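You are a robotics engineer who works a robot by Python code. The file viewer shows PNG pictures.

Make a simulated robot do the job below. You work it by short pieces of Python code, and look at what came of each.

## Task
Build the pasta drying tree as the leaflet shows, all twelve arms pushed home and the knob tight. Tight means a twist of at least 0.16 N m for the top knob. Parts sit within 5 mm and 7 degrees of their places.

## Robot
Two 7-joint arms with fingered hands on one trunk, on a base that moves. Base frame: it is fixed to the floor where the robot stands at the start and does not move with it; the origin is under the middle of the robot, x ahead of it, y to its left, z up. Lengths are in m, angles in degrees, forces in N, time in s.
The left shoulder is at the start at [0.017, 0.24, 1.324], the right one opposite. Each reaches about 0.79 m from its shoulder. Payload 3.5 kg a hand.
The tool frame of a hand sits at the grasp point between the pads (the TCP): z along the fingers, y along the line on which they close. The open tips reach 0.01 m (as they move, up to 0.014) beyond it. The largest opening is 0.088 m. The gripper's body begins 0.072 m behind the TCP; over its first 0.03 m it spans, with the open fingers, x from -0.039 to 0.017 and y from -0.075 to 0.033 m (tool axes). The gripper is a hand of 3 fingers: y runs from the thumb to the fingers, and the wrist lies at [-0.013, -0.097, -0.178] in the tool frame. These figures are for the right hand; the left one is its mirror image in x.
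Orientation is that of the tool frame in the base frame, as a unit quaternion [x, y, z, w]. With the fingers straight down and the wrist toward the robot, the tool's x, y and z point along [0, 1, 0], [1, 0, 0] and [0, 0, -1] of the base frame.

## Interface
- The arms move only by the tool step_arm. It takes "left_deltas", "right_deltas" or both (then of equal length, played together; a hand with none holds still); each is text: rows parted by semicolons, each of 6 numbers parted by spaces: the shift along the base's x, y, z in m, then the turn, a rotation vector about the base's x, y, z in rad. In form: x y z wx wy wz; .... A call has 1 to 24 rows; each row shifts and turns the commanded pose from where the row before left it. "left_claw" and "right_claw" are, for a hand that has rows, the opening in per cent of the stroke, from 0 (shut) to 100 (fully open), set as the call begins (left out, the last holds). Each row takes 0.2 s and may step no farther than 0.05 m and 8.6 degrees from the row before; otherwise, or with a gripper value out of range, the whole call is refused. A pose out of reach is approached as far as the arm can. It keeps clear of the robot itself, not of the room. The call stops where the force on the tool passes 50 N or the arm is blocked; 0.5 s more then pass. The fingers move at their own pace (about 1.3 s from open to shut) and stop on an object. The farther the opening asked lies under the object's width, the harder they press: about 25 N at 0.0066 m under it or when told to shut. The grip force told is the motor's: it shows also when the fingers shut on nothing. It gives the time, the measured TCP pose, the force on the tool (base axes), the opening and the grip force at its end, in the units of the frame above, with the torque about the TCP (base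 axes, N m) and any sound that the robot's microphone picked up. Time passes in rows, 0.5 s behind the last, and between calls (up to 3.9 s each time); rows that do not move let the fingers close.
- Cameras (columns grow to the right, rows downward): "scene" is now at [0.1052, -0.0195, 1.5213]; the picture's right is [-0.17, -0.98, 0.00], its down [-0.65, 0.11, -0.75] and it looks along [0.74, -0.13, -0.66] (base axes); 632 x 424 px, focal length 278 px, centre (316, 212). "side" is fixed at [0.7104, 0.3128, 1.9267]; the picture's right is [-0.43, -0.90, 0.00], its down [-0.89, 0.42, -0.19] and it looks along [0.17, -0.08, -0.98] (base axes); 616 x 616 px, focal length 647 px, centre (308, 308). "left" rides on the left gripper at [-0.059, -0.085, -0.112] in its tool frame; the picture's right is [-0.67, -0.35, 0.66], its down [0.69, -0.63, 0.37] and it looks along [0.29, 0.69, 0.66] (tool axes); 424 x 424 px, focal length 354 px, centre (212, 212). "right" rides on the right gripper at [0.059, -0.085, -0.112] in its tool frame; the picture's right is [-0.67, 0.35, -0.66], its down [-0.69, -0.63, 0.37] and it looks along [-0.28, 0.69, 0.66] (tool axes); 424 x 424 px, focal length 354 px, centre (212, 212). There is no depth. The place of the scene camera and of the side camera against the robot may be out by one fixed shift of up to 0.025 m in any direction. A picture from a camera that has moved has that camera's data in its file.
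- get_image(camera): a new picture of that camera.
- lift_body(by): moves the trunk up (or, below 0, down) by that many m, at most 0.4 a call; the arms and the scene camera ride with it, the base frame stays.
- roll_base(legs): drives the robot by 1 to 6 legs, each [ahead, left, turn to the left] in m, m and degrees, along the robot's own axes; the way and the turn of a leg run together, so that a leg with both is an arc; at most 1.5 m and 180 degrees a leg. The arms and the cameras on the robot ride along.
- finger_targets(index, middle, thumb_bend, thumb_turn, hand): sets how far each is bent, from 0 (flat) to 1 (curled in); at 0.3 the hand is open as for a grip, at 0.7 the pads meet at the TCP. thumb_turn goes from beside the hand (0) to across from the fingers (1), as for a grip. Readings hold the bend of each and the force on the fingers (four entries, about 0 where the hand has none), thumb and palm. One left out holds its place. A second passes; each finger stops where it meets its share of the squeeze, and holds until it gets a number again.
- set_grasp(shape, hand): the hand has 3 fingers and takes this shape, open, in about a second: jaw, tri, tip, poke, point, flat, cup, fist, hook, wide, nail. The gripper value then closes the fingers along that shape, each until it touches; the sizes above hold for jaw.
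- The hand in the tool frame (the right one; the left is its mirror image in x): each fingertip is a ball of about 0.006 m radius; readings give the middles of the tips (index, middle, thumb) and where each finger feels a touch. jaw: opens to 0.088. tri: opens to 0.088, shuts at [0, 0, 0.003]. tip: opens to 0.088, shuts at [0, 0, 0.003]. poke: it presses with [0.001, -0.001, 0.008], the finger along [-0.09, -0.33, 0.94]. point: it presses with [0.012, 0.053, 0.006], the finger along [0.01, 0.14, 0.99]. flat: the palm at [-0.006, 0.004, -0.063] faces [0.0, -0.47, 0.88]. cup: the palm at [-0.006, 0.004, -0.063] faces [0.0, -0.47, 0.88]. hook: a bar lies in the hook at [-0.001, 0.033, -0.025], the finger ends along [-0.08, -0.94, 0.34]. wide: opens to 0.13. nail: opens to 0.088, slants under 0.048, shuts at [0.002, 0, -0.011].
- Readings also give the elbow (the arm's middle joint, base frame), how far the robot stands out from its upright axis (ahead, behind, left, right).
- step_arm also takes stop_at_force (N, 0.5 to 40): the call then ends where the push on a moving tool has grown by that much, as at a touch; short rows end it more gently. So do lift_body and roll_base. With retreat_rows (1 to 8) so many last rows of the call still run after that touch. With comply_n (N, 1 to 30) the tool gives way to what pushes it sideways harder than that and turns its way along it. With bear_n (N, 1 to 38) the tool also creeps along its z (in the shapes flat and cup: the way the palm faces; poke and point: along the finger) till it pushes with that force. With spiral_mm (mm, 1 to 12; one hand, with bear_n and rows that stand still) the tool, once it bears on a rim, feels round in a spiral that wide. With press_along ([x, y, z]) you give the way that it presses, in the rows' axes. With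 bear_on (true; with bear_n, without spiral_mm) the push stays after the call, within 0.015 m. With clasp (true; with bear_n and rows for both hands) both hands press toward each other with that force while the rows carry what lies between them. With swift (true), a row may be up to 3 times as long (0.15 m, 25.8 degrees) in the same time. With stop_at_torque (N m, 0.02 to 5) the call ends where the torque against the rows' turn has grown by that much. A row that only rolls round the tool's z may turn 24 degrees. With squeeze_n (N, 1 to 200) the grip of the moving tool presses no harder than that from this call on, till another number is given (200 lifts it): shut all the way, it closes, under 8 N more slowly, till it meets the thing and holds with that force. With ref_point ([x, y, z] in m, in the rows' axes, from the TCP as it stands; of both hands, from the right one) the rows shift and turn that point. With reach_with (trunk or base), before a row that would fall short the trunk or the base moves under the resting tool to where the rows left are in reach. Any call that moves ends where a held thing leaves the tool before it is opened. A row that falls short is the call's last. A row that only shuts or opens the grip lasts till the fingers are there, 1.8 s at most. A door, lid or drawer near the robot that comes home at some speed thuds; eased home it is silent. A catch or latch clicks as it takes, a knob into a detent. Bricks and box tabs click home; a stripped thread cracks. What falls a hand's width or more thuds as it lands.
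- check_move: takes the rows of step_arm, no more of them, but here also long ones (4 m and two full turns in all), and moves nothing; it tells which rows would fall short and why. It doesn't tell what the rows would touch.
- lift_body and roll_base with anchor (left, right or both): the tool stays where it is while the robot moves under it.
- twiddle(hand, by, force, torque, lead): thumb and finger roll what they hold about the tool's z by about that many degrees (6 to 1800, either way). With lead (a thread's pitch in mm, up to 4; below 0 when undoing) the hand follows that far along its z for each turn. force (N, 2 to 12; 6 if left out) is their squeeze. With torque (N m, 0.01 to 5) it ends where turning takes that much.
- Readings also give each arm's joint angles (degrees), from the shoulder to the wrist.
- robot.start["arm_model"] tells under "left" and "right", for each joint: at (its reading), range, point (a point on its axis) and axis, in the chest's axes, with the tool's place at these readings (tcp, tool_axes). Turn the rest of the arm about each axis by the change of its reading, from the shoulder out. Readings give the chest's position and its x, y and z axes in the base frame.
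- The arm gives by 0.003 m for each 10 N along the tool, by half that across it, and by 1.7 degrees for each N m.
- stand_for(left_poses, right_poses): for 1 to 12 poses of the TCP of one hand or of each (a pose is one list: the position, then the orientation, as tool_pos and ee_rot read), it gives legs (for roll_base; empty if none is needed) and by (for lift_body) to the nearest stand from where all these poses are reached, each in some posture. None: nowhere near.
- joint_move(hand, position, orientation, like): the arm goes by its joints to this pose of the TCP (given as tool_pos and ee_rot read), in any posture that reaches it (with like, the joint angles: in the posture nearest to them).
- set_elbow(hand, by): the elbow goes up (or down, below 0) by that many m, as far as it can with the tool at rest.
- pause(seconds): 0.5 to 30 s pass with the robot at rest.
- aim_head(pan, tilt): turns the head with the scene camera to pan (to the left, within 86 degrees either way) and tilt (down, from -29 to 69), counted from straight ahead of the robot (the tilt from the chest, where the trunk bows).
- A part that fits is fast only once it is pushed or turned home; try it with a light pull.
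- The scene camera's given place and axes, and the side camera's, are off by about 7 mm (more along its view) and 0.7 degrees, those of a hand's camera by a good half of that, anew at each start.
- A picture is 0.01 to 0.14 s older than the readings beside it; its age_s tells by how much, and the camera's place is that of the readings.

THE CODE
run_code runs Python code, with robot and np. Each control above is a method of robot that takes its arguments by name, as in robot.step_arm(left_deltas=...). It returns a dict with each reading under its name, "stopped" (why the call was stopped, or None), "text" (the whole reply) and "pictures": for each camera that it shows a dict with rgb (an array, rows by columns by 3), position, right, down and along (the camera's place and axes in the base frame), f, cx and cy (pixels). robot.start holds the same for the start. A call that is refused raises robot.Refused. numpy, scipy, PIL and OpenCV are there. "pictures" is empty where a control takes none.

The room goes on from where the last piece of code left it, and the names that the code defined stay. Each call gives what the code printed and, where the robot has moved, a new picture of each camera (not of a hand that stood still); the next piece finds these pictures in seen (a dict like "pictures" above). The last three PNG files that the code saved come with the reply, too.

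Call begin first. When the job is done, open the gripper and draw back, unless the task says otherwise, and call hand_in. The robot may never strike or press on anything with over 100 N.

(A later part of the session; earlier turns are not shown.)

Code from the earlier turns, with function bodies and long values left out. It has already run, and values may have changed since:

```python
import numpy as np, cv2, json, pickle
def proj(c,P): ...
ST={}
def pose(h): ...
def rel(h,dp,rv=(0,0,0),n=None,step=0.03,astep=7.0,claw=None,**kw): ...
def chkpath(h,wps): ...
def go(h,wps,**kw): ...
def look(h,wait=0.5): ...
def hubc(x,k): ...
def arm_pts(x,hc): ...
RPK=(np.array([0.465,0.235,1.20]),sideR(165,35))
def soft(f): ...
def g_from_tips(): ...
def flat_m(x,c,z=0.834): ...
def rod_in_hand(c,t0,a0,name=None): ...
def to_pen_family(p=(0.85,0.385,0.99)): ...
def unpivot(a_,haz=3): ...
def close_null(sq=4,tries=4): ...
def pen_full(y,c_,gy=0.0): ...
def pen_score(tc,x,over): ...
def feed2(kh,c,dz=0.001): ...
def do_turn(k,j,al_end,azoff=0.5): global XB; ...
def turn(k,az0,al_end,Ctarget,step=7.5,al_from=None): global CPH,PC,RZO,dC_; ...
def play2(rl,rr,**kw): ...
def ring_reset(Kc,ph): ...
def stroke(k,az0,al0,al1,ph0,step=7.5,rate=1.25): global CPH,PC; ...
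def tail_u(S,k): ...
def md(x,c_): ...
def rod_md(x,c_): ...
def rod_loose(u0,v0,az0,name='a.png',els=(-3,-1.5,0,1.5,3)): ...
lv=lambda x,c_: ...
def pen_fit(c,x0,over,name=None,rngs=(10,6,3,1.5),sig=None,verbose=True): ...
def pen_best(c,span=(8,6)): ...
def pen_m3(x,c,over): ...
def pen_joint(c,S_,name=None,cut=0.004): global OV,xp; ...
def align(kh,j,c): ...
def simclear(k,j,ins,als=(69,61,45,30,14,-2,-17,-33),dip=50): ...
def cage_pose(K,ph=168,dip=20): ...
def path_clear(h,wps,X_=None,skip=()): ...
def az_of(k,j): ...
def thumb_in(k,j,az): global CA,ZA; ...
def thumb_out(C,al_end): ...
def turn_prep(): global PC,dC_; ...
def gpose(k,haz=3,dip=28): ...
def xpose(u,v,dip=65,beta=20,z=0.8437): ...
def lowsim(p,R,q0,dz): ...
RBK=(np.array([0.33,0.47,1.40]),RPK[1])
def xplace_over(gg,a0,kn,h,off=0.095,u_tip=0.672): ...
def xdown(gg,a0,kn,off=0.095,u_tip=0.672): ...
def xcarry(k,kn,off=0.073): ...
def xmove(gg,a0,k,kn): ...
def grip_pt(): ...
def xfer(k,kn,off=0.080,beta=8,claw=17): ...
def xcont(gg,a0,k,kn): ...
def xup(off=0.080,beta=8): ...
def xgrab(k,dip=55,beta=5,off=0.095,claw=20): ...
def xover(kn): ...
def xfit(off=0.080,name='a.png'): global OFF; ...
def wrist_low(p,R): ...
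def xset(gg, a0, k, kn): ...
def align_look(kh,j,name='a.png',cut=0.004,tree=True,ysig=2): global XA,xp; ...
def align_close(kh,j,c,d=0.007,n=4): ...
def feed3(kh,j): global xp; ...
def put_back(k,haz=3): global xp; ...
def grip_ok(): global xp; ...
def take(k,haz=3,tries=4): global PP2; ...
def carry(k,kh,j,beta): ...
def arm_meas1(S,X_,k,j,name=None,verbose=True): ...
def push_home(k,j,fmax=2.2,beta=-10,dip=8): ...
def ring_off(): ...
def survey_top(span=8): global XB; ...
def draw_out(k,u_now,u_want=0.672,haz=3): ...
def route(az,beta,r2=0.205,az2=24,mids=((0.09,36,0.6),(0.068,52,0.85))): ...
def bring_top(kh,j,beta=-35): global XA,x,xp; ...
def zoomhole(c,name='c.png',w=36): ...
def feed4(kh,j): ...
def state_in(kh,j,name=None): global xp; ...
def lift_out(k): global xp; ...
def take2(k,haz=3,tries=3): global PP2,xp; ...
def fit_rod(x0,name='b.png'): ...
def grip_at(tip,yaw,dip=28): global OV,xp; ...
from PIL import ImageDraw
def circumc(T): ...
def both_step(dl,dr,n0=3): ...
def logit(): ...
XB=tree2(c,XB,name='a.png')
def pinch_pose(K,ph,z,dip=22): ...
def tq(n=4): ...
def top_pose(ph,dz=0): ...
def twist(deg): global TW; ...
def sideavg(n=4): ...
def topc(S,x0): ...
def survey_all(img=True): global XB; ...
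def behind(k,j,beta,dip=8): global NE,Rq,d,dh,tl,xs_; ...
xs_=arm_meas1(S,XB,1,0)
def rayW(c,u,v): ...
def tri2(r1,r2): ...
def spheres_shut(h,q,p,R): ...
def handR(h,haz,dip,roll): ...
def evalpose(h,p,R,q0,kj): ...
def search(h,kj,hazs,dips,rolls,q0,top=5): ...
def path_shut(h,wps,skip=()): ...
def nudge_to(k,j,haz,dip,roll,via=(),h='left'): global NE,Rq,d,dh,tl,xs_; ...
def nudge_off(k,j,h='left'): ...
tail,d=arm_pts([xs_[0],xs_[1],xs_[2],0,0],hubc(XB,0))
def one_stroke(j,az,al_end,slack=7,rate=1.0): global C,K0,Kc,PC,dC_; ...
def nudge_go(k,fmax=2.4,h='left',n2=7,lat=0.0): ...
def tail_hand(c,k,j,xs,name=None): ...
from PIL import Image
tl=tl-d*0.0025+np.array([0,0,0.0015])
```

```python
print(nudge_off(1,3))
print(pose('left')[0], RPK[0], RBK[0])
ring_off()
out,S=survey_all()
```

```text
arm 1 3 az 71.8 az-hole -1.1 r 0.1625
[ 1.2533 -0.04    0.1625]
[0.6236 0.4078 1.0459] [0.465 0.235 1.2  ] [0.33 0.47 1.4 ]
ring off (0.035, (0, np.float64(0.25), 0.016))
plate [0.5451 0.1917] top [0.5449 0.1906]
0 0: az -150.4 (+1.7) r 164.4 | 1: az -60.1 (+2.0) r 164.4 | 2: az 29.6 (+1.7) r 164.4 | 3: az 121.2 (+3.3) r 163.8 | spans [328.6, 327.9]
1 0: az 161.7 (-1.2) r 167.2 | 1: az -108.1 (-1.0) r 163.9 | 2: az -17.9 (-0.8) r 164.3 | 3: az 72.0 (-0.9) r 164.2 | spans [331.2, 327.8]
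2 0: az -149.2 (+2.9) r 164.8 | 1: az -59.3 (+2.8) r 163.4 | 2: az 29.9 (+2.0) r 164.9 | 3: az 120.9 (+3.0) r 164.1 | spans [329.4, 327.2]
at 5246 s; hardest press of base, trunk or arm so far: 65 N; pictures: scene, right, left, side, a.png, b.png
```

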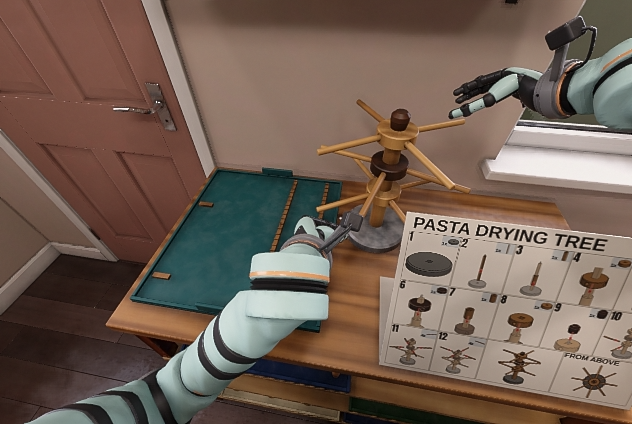

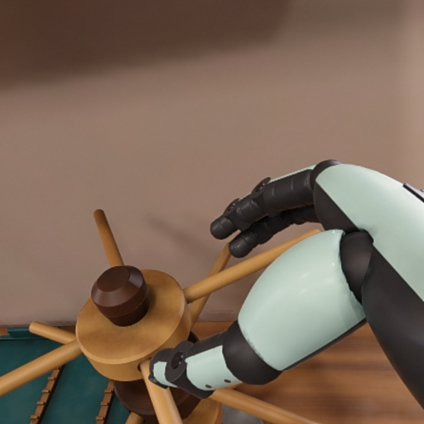

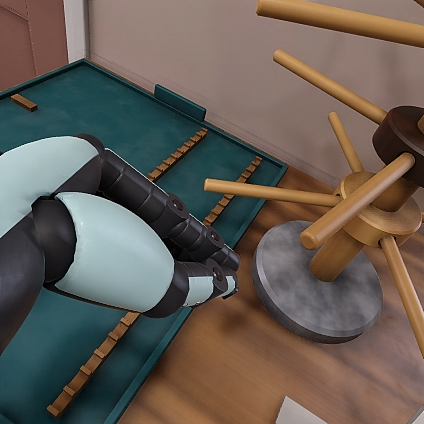

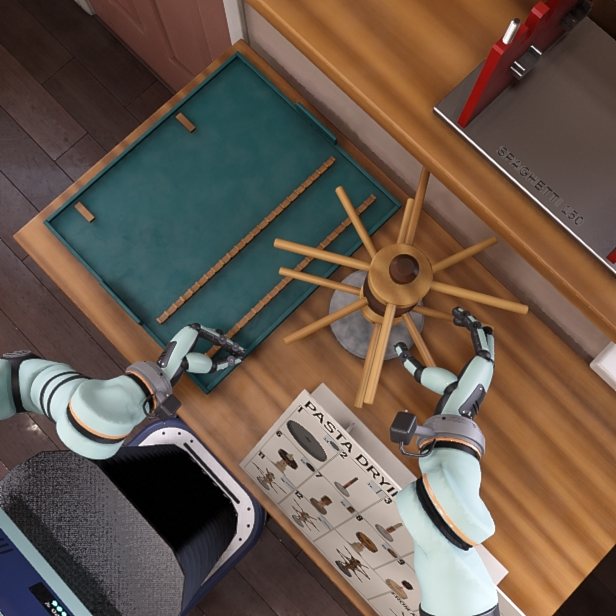

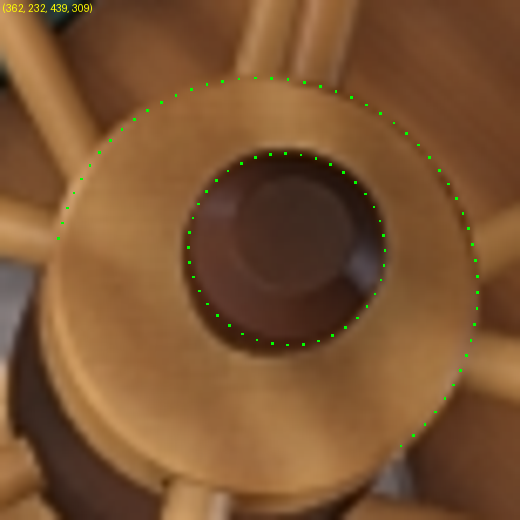

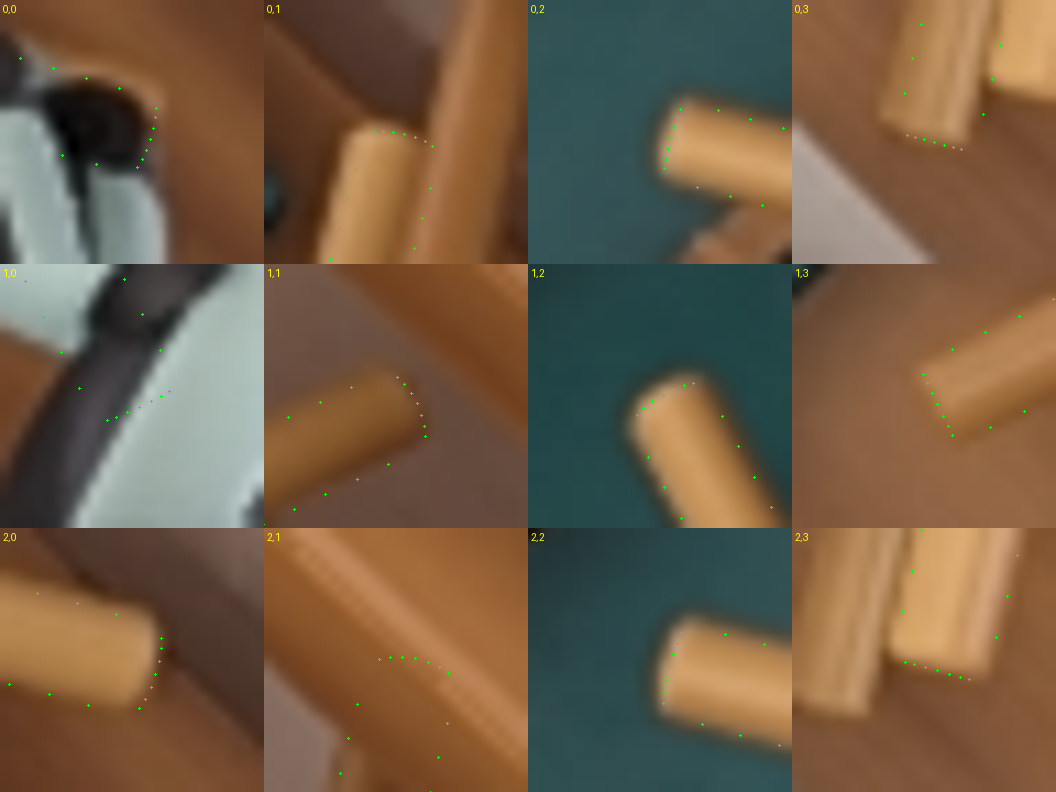

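```python
print(path_clear('right',[RBK]))
soft(lambda: go('right',[RBK],stop_at_force=5))
p,R=pose('left')
w=[(np.array([0.70,0.41,1.08]),handR('left',35,35,-12)),(np.array([0.84,0.36,1.12]),handR('left',22,35,-10))]
t=chkpath('left',w); m=path_shut('left',w); print(t[:60],m)
assert 'every row' in t and min(m.values())>0.03
soft(lambda: go('left',w,stop_at_force=5))
soft(lambda: rel('left',[0,0,0.002],n=8,claw=100,squeeze_n=200))
soft(lambda: rel('right',[0,0,0.002],n=6,claw=100,squeeze_n=200))
print({k:ST[k] for k in ST if 'open' in k or 'grip' in k})
print(pose('left')[0],pose('right')[0])
out,S=survey_all()
```

```text
(0.093, (0, np.float64(0.04), 0.012))
left hand would fall short: row 1, 2 (row 1: joint 4 at its  {'counter': 0.117, 'wall': 0.356, 'shelf': 0.274, 'leaf': 0.1, 'tray': 0.147, 'sill': 0.51, 'arms': 0.058, '-ikerr': np.float64(-0.081)}
Traceback (most recent call last):
  File "code544", line 6, in <module>
    assert 'every row' in t and min(m.values())>0.03
           ^^^^^^^^^^^^^^^^^^^^^^^^^^^^^^^^^^^^^^^^^
AssertionError
at 5260 s; hardest press of base, trunk or arm so far: 65 N; pictures: scene, right, side
```

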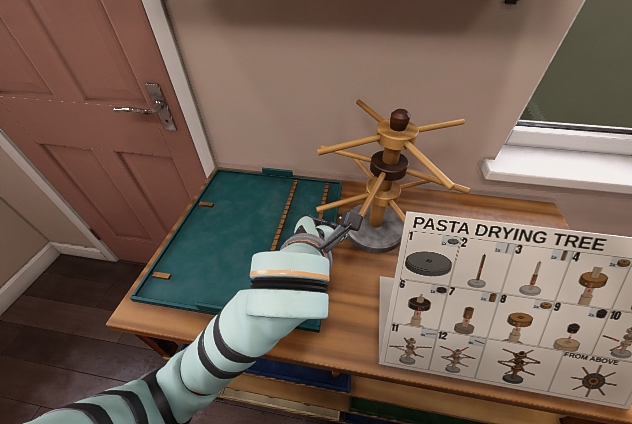

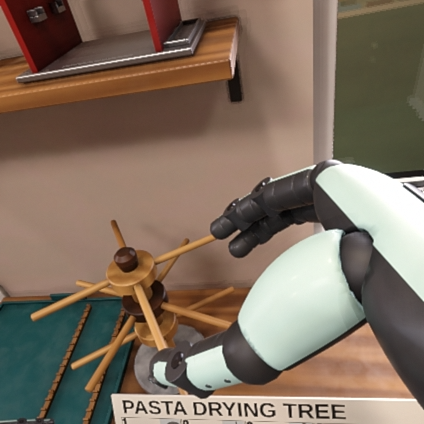

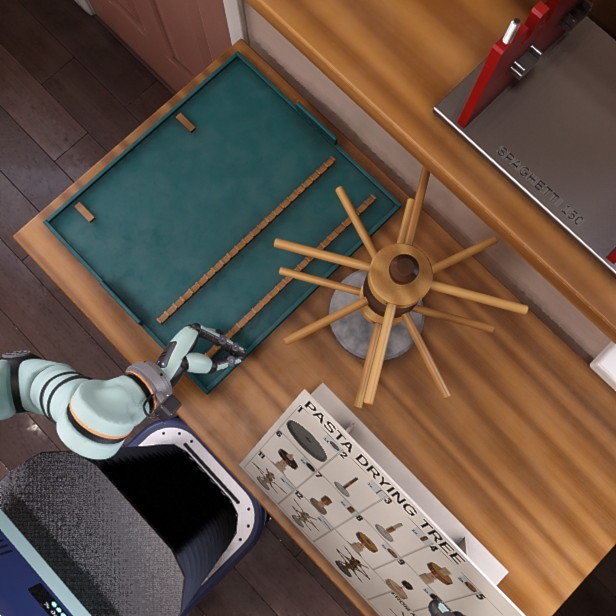

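```python
w=[(np.array([0.68,0.40,1.06]),handR('left',40,35,-12)),(np.array([0.77,0.33,1.07]),handR('left',30,33,-10)),(np.array([0.86,0.26,1.10]),handR('left',22,32,-10)),(np.array([0.92,0.24,1.13]),handR('left',18,32,-10))]
for n_ in (4,3,2):
    t=chkpath('left',w[:n_]); m=path_shut('left',w[:n_]); print(n_,t[:80],m)
    if 'every row' in t and min(m.values())>0.03: break
else: raise SystemExit
soft(lambda: go('left',w[:n_],stop_at_force=5))
soft(lambda: rel('left',[0,0,0.002],n=8,claw=100,squeeze_n=200))
soft(lambda: rel('right',[0,0,0.002],n=6,claw=100,squeeze_n=200))
print({k:ST[k] for k in ST if 'open' in k or 'grip' in k})
print(pose('left')[0],pose('right')[0])
out,S=survey_all()
```

```text
4 every row is in reach
left fingertips at the last pose, as now bent (base frame) {'counter': 0.117, 'wall': 0.232, 'shelf': 0.174, 'leaf': 0.101, 'tray': 0.147, 'sill': 0.509, 'arms': 0.057, '-ikerr': np.float64(0.1)}
{'left_opening': 0.0819, 'right_opening': 0.0879}
[0.919  0.2394 1.1307] [0.3299 0.4692 1.4035]
plate [0.5451 0.1917] top [0.5451 0.1915]
0 0: az -149.7 (+2.4) r 166.1 | 1: az -60.2 (+1.9) r 164.6 | 2: az 29.5 (+1.6) r 164.2 | 3: az 121.5 (+3.6) r 163.5 | spans [330.0, 327.8]
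1 0: az 162.1 (-0.8) r 163.6 | 1: az -108.2 (-1.1) r 164.4 | 2: az -18.2 (-1.1) r 164.2 | 3: az 72.1 (-0.8) r 163.0 | spans [327.5, 327.1]
2 0: az -148.9 (+3.2) r 165.3 | 1: az -59.6 (+2.5) r 163.9 | 2: az 29.6 (+1.7) r 164.3 | 3: az 121.2 (+3.3) r 163.5 | spans [329.3, 327.1]
at 5286 s; hardest press of base, trunk or arm so far: 65 N; pictures: scene, right, left, side, a.png, b.png
```

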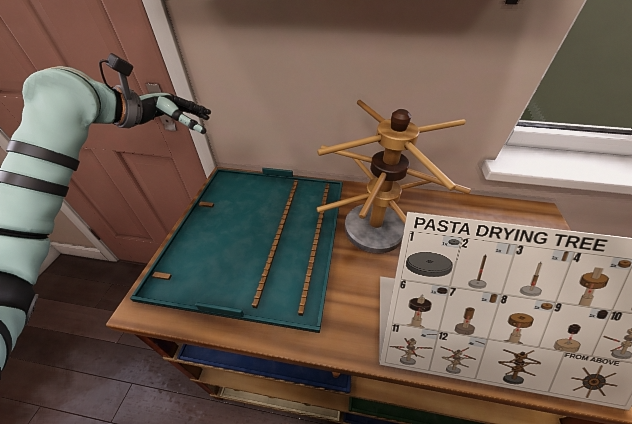

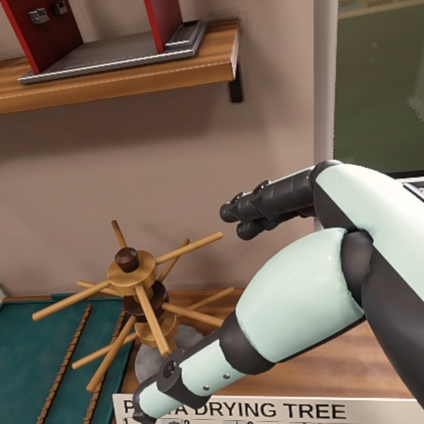

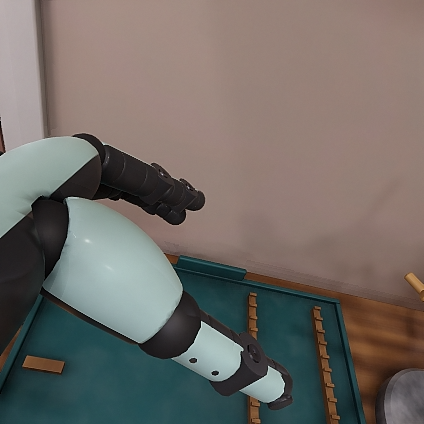

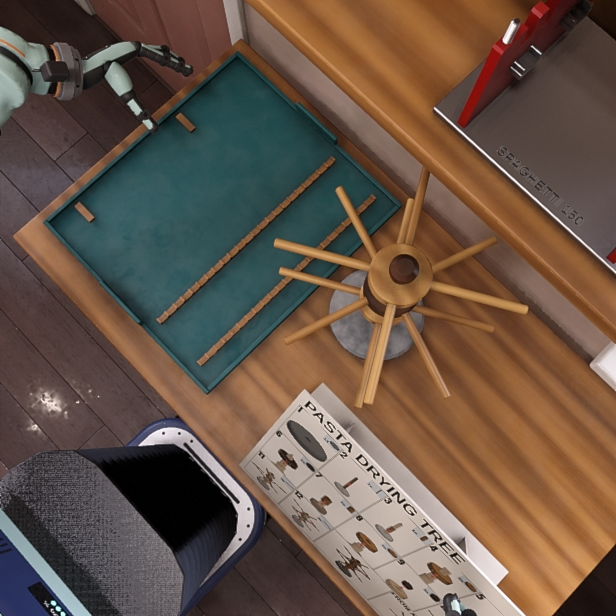

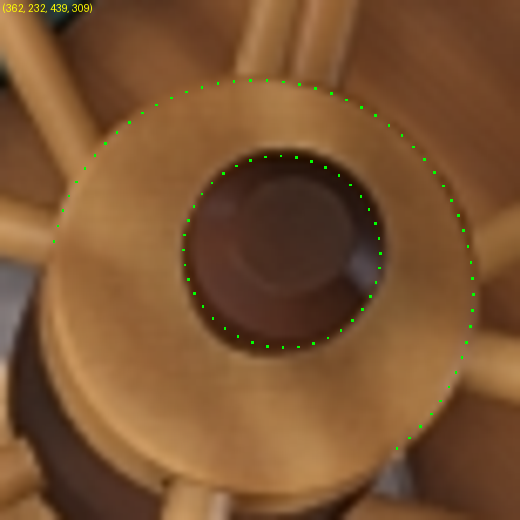

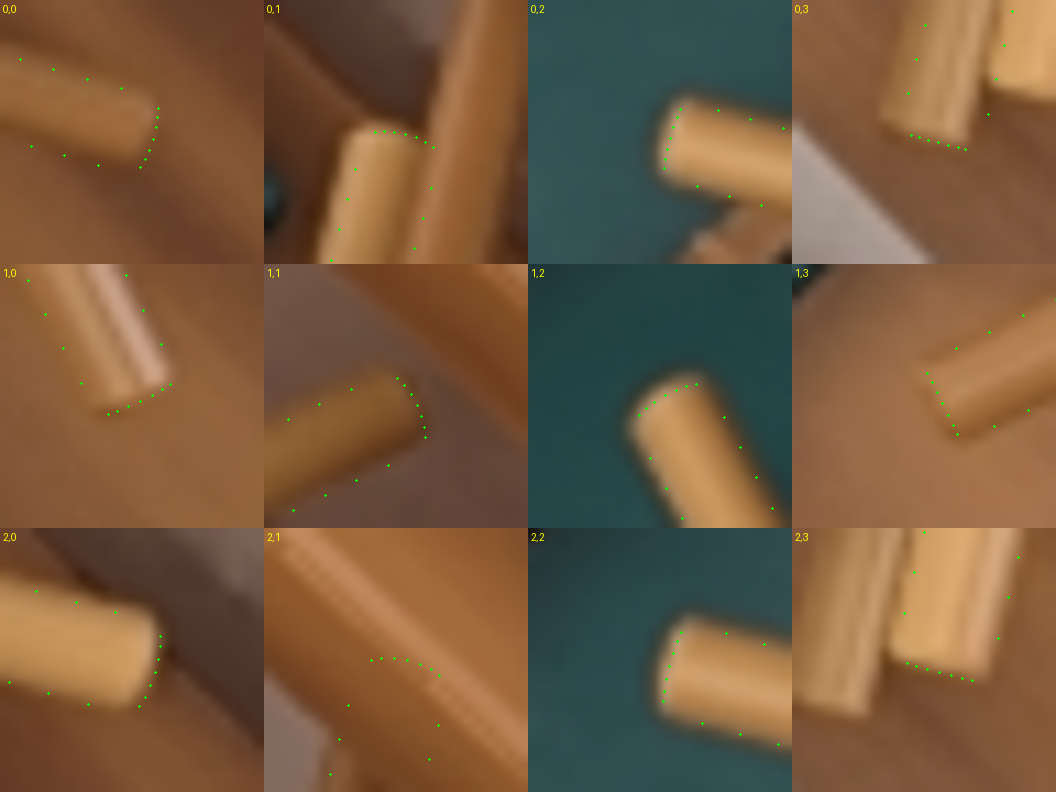

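```python
r=robot.pause(seconds=8); print(r['text'][:300])
S2=sideavg(); print('side diff near tree',np.abs(S2['rgb'].astype(float)-S['rgb'].astype(float))[160:420,260:540].mean(), np.abs(S2['rgb'].astype(float)-S['rgb'].astype(float))[160:420,260:540].max())
acc=np.mean([robot.get_image(camera='scene')['pictures']['scene']['rgb'].astype(float) for _ in range(4)],0).astype(np.uint8)
Image.fromarray(acc).crop((300,85,480,265)).resize((900,900),Image.BICUBIC).save('a.png')
Image.fromarray(acc).crop((372,205,632,415)).resize((1170,945),Image.BICUBIC).save('b.png')
c=look('right'); im=Image.fromarray(c['rgb']).crop((20,200,260,410)).resize((1080,945),Image.BICUBIC); dr=ImageDraw.Draw(im)
for (k,j),(y,t_) in out.items():
    tt,_=arm_pts([y[0],y[1],0.164,0,0],hubc(XB,k)); u=proj(c,tt[None])[0]; X,Y=(u[0]+0.5-20)*4.5,(u[1]+0.5-200)*4.5; dr.ellipse((X-3,Y-3,X+3,Y+3),fill=(0,255,0)); dr.text((X+6,Y),'%d,%d'%(k,j),fill=(255,255,0))
im.save('c.png')
```

```text
clock: 5295.6
left_tool_pos: [1.1876, 0.297, 1.1307]
left_ee_rot: [0.801, 0.348, -0.474, 0.113]
left_wrist_force: [0.2, -0.4, -0.3]
left_mean force: [0.02, 0.06, 0.03]
left_wrist_torque: [-0.03, -0.02, 0.0]
left_opening: 0.0819
left_grasp_force: 0.1
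left_shape: jaw
left_bend: [0.32, 0.3, 0.34, 0.98]
side diff near tree 0.4250137362637363 3.0
at 5298 s; hardest press of base, trunk or arm so far: 65 N; pictures: scene, side, a.png, b.png, c.png
```

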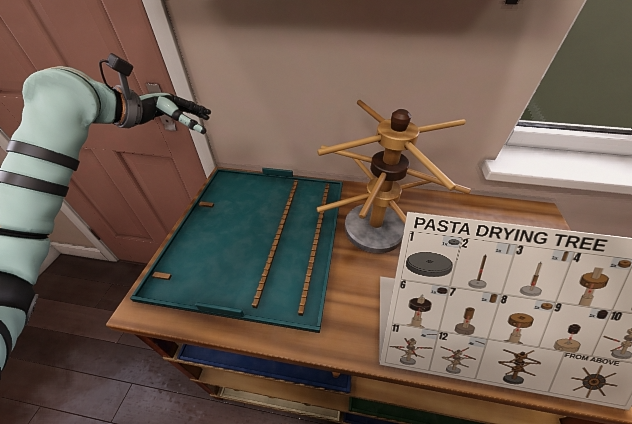

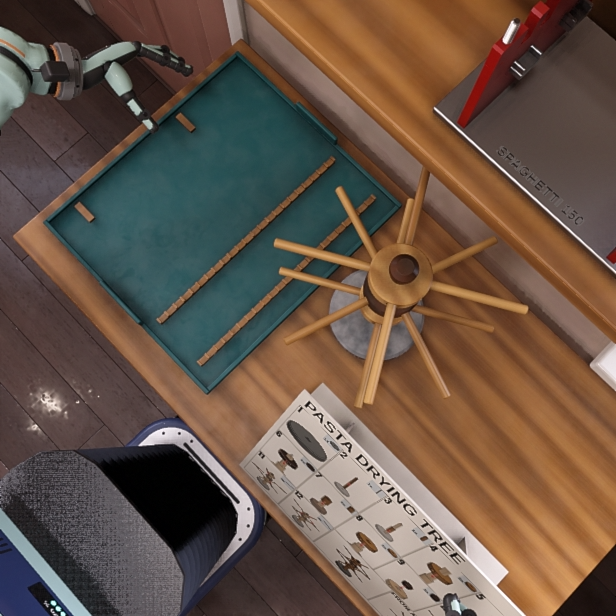

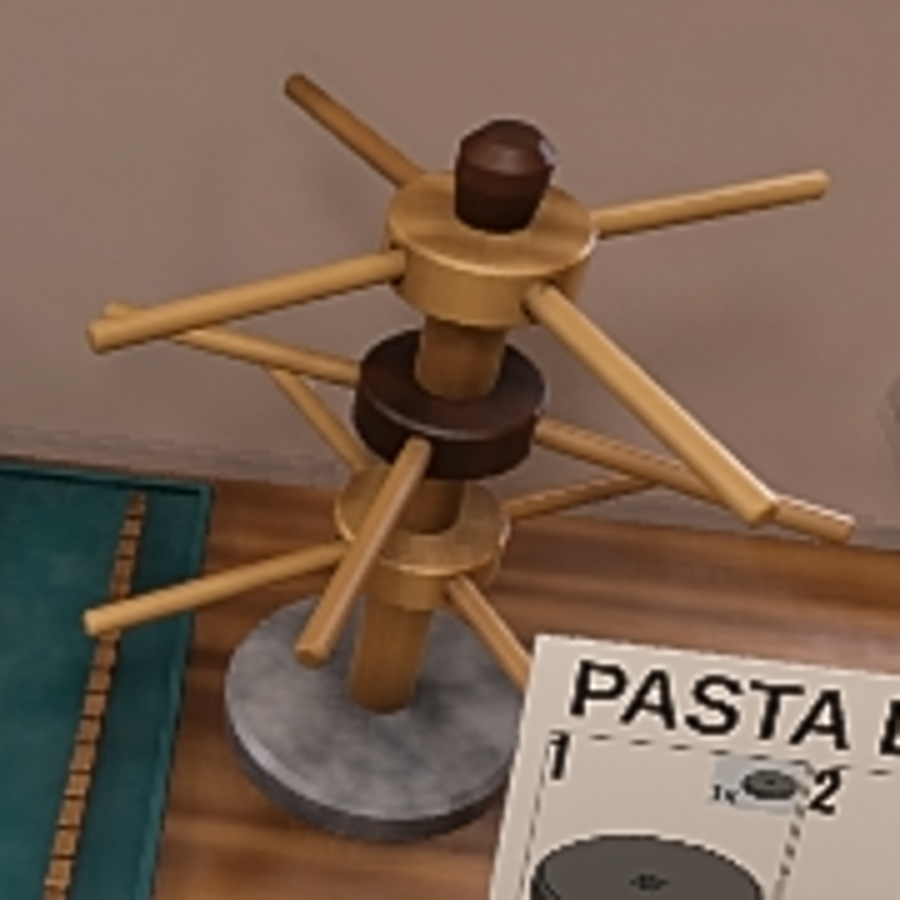

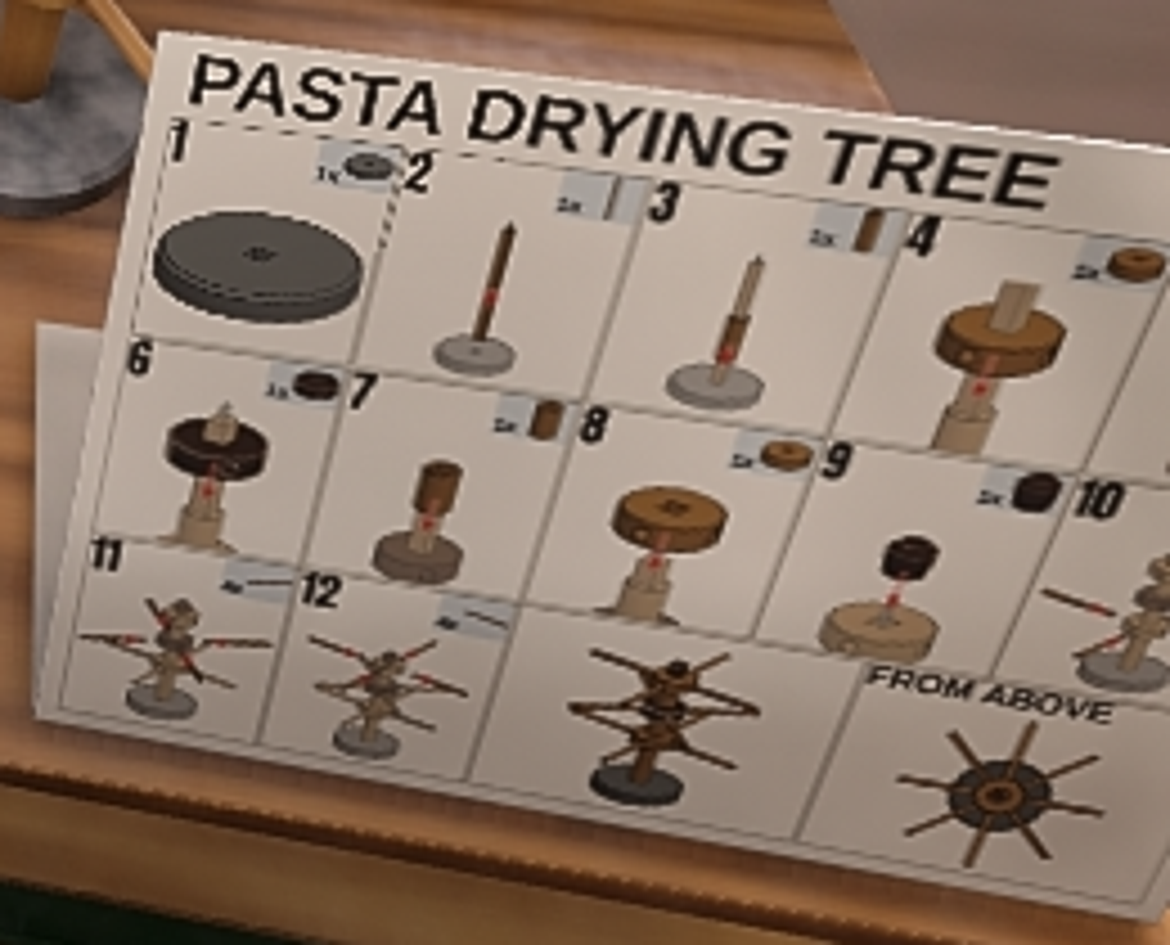

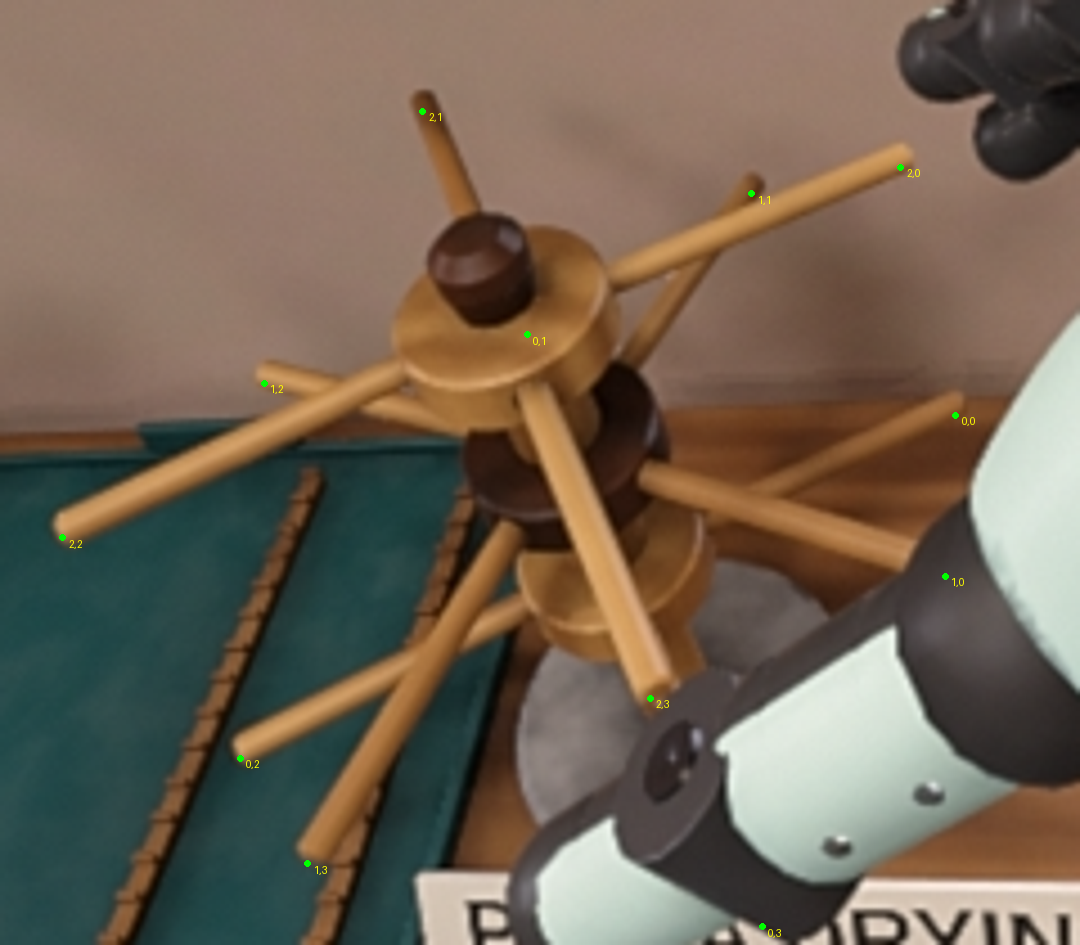

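Request:
hand_in()

```text
Handed in.
```

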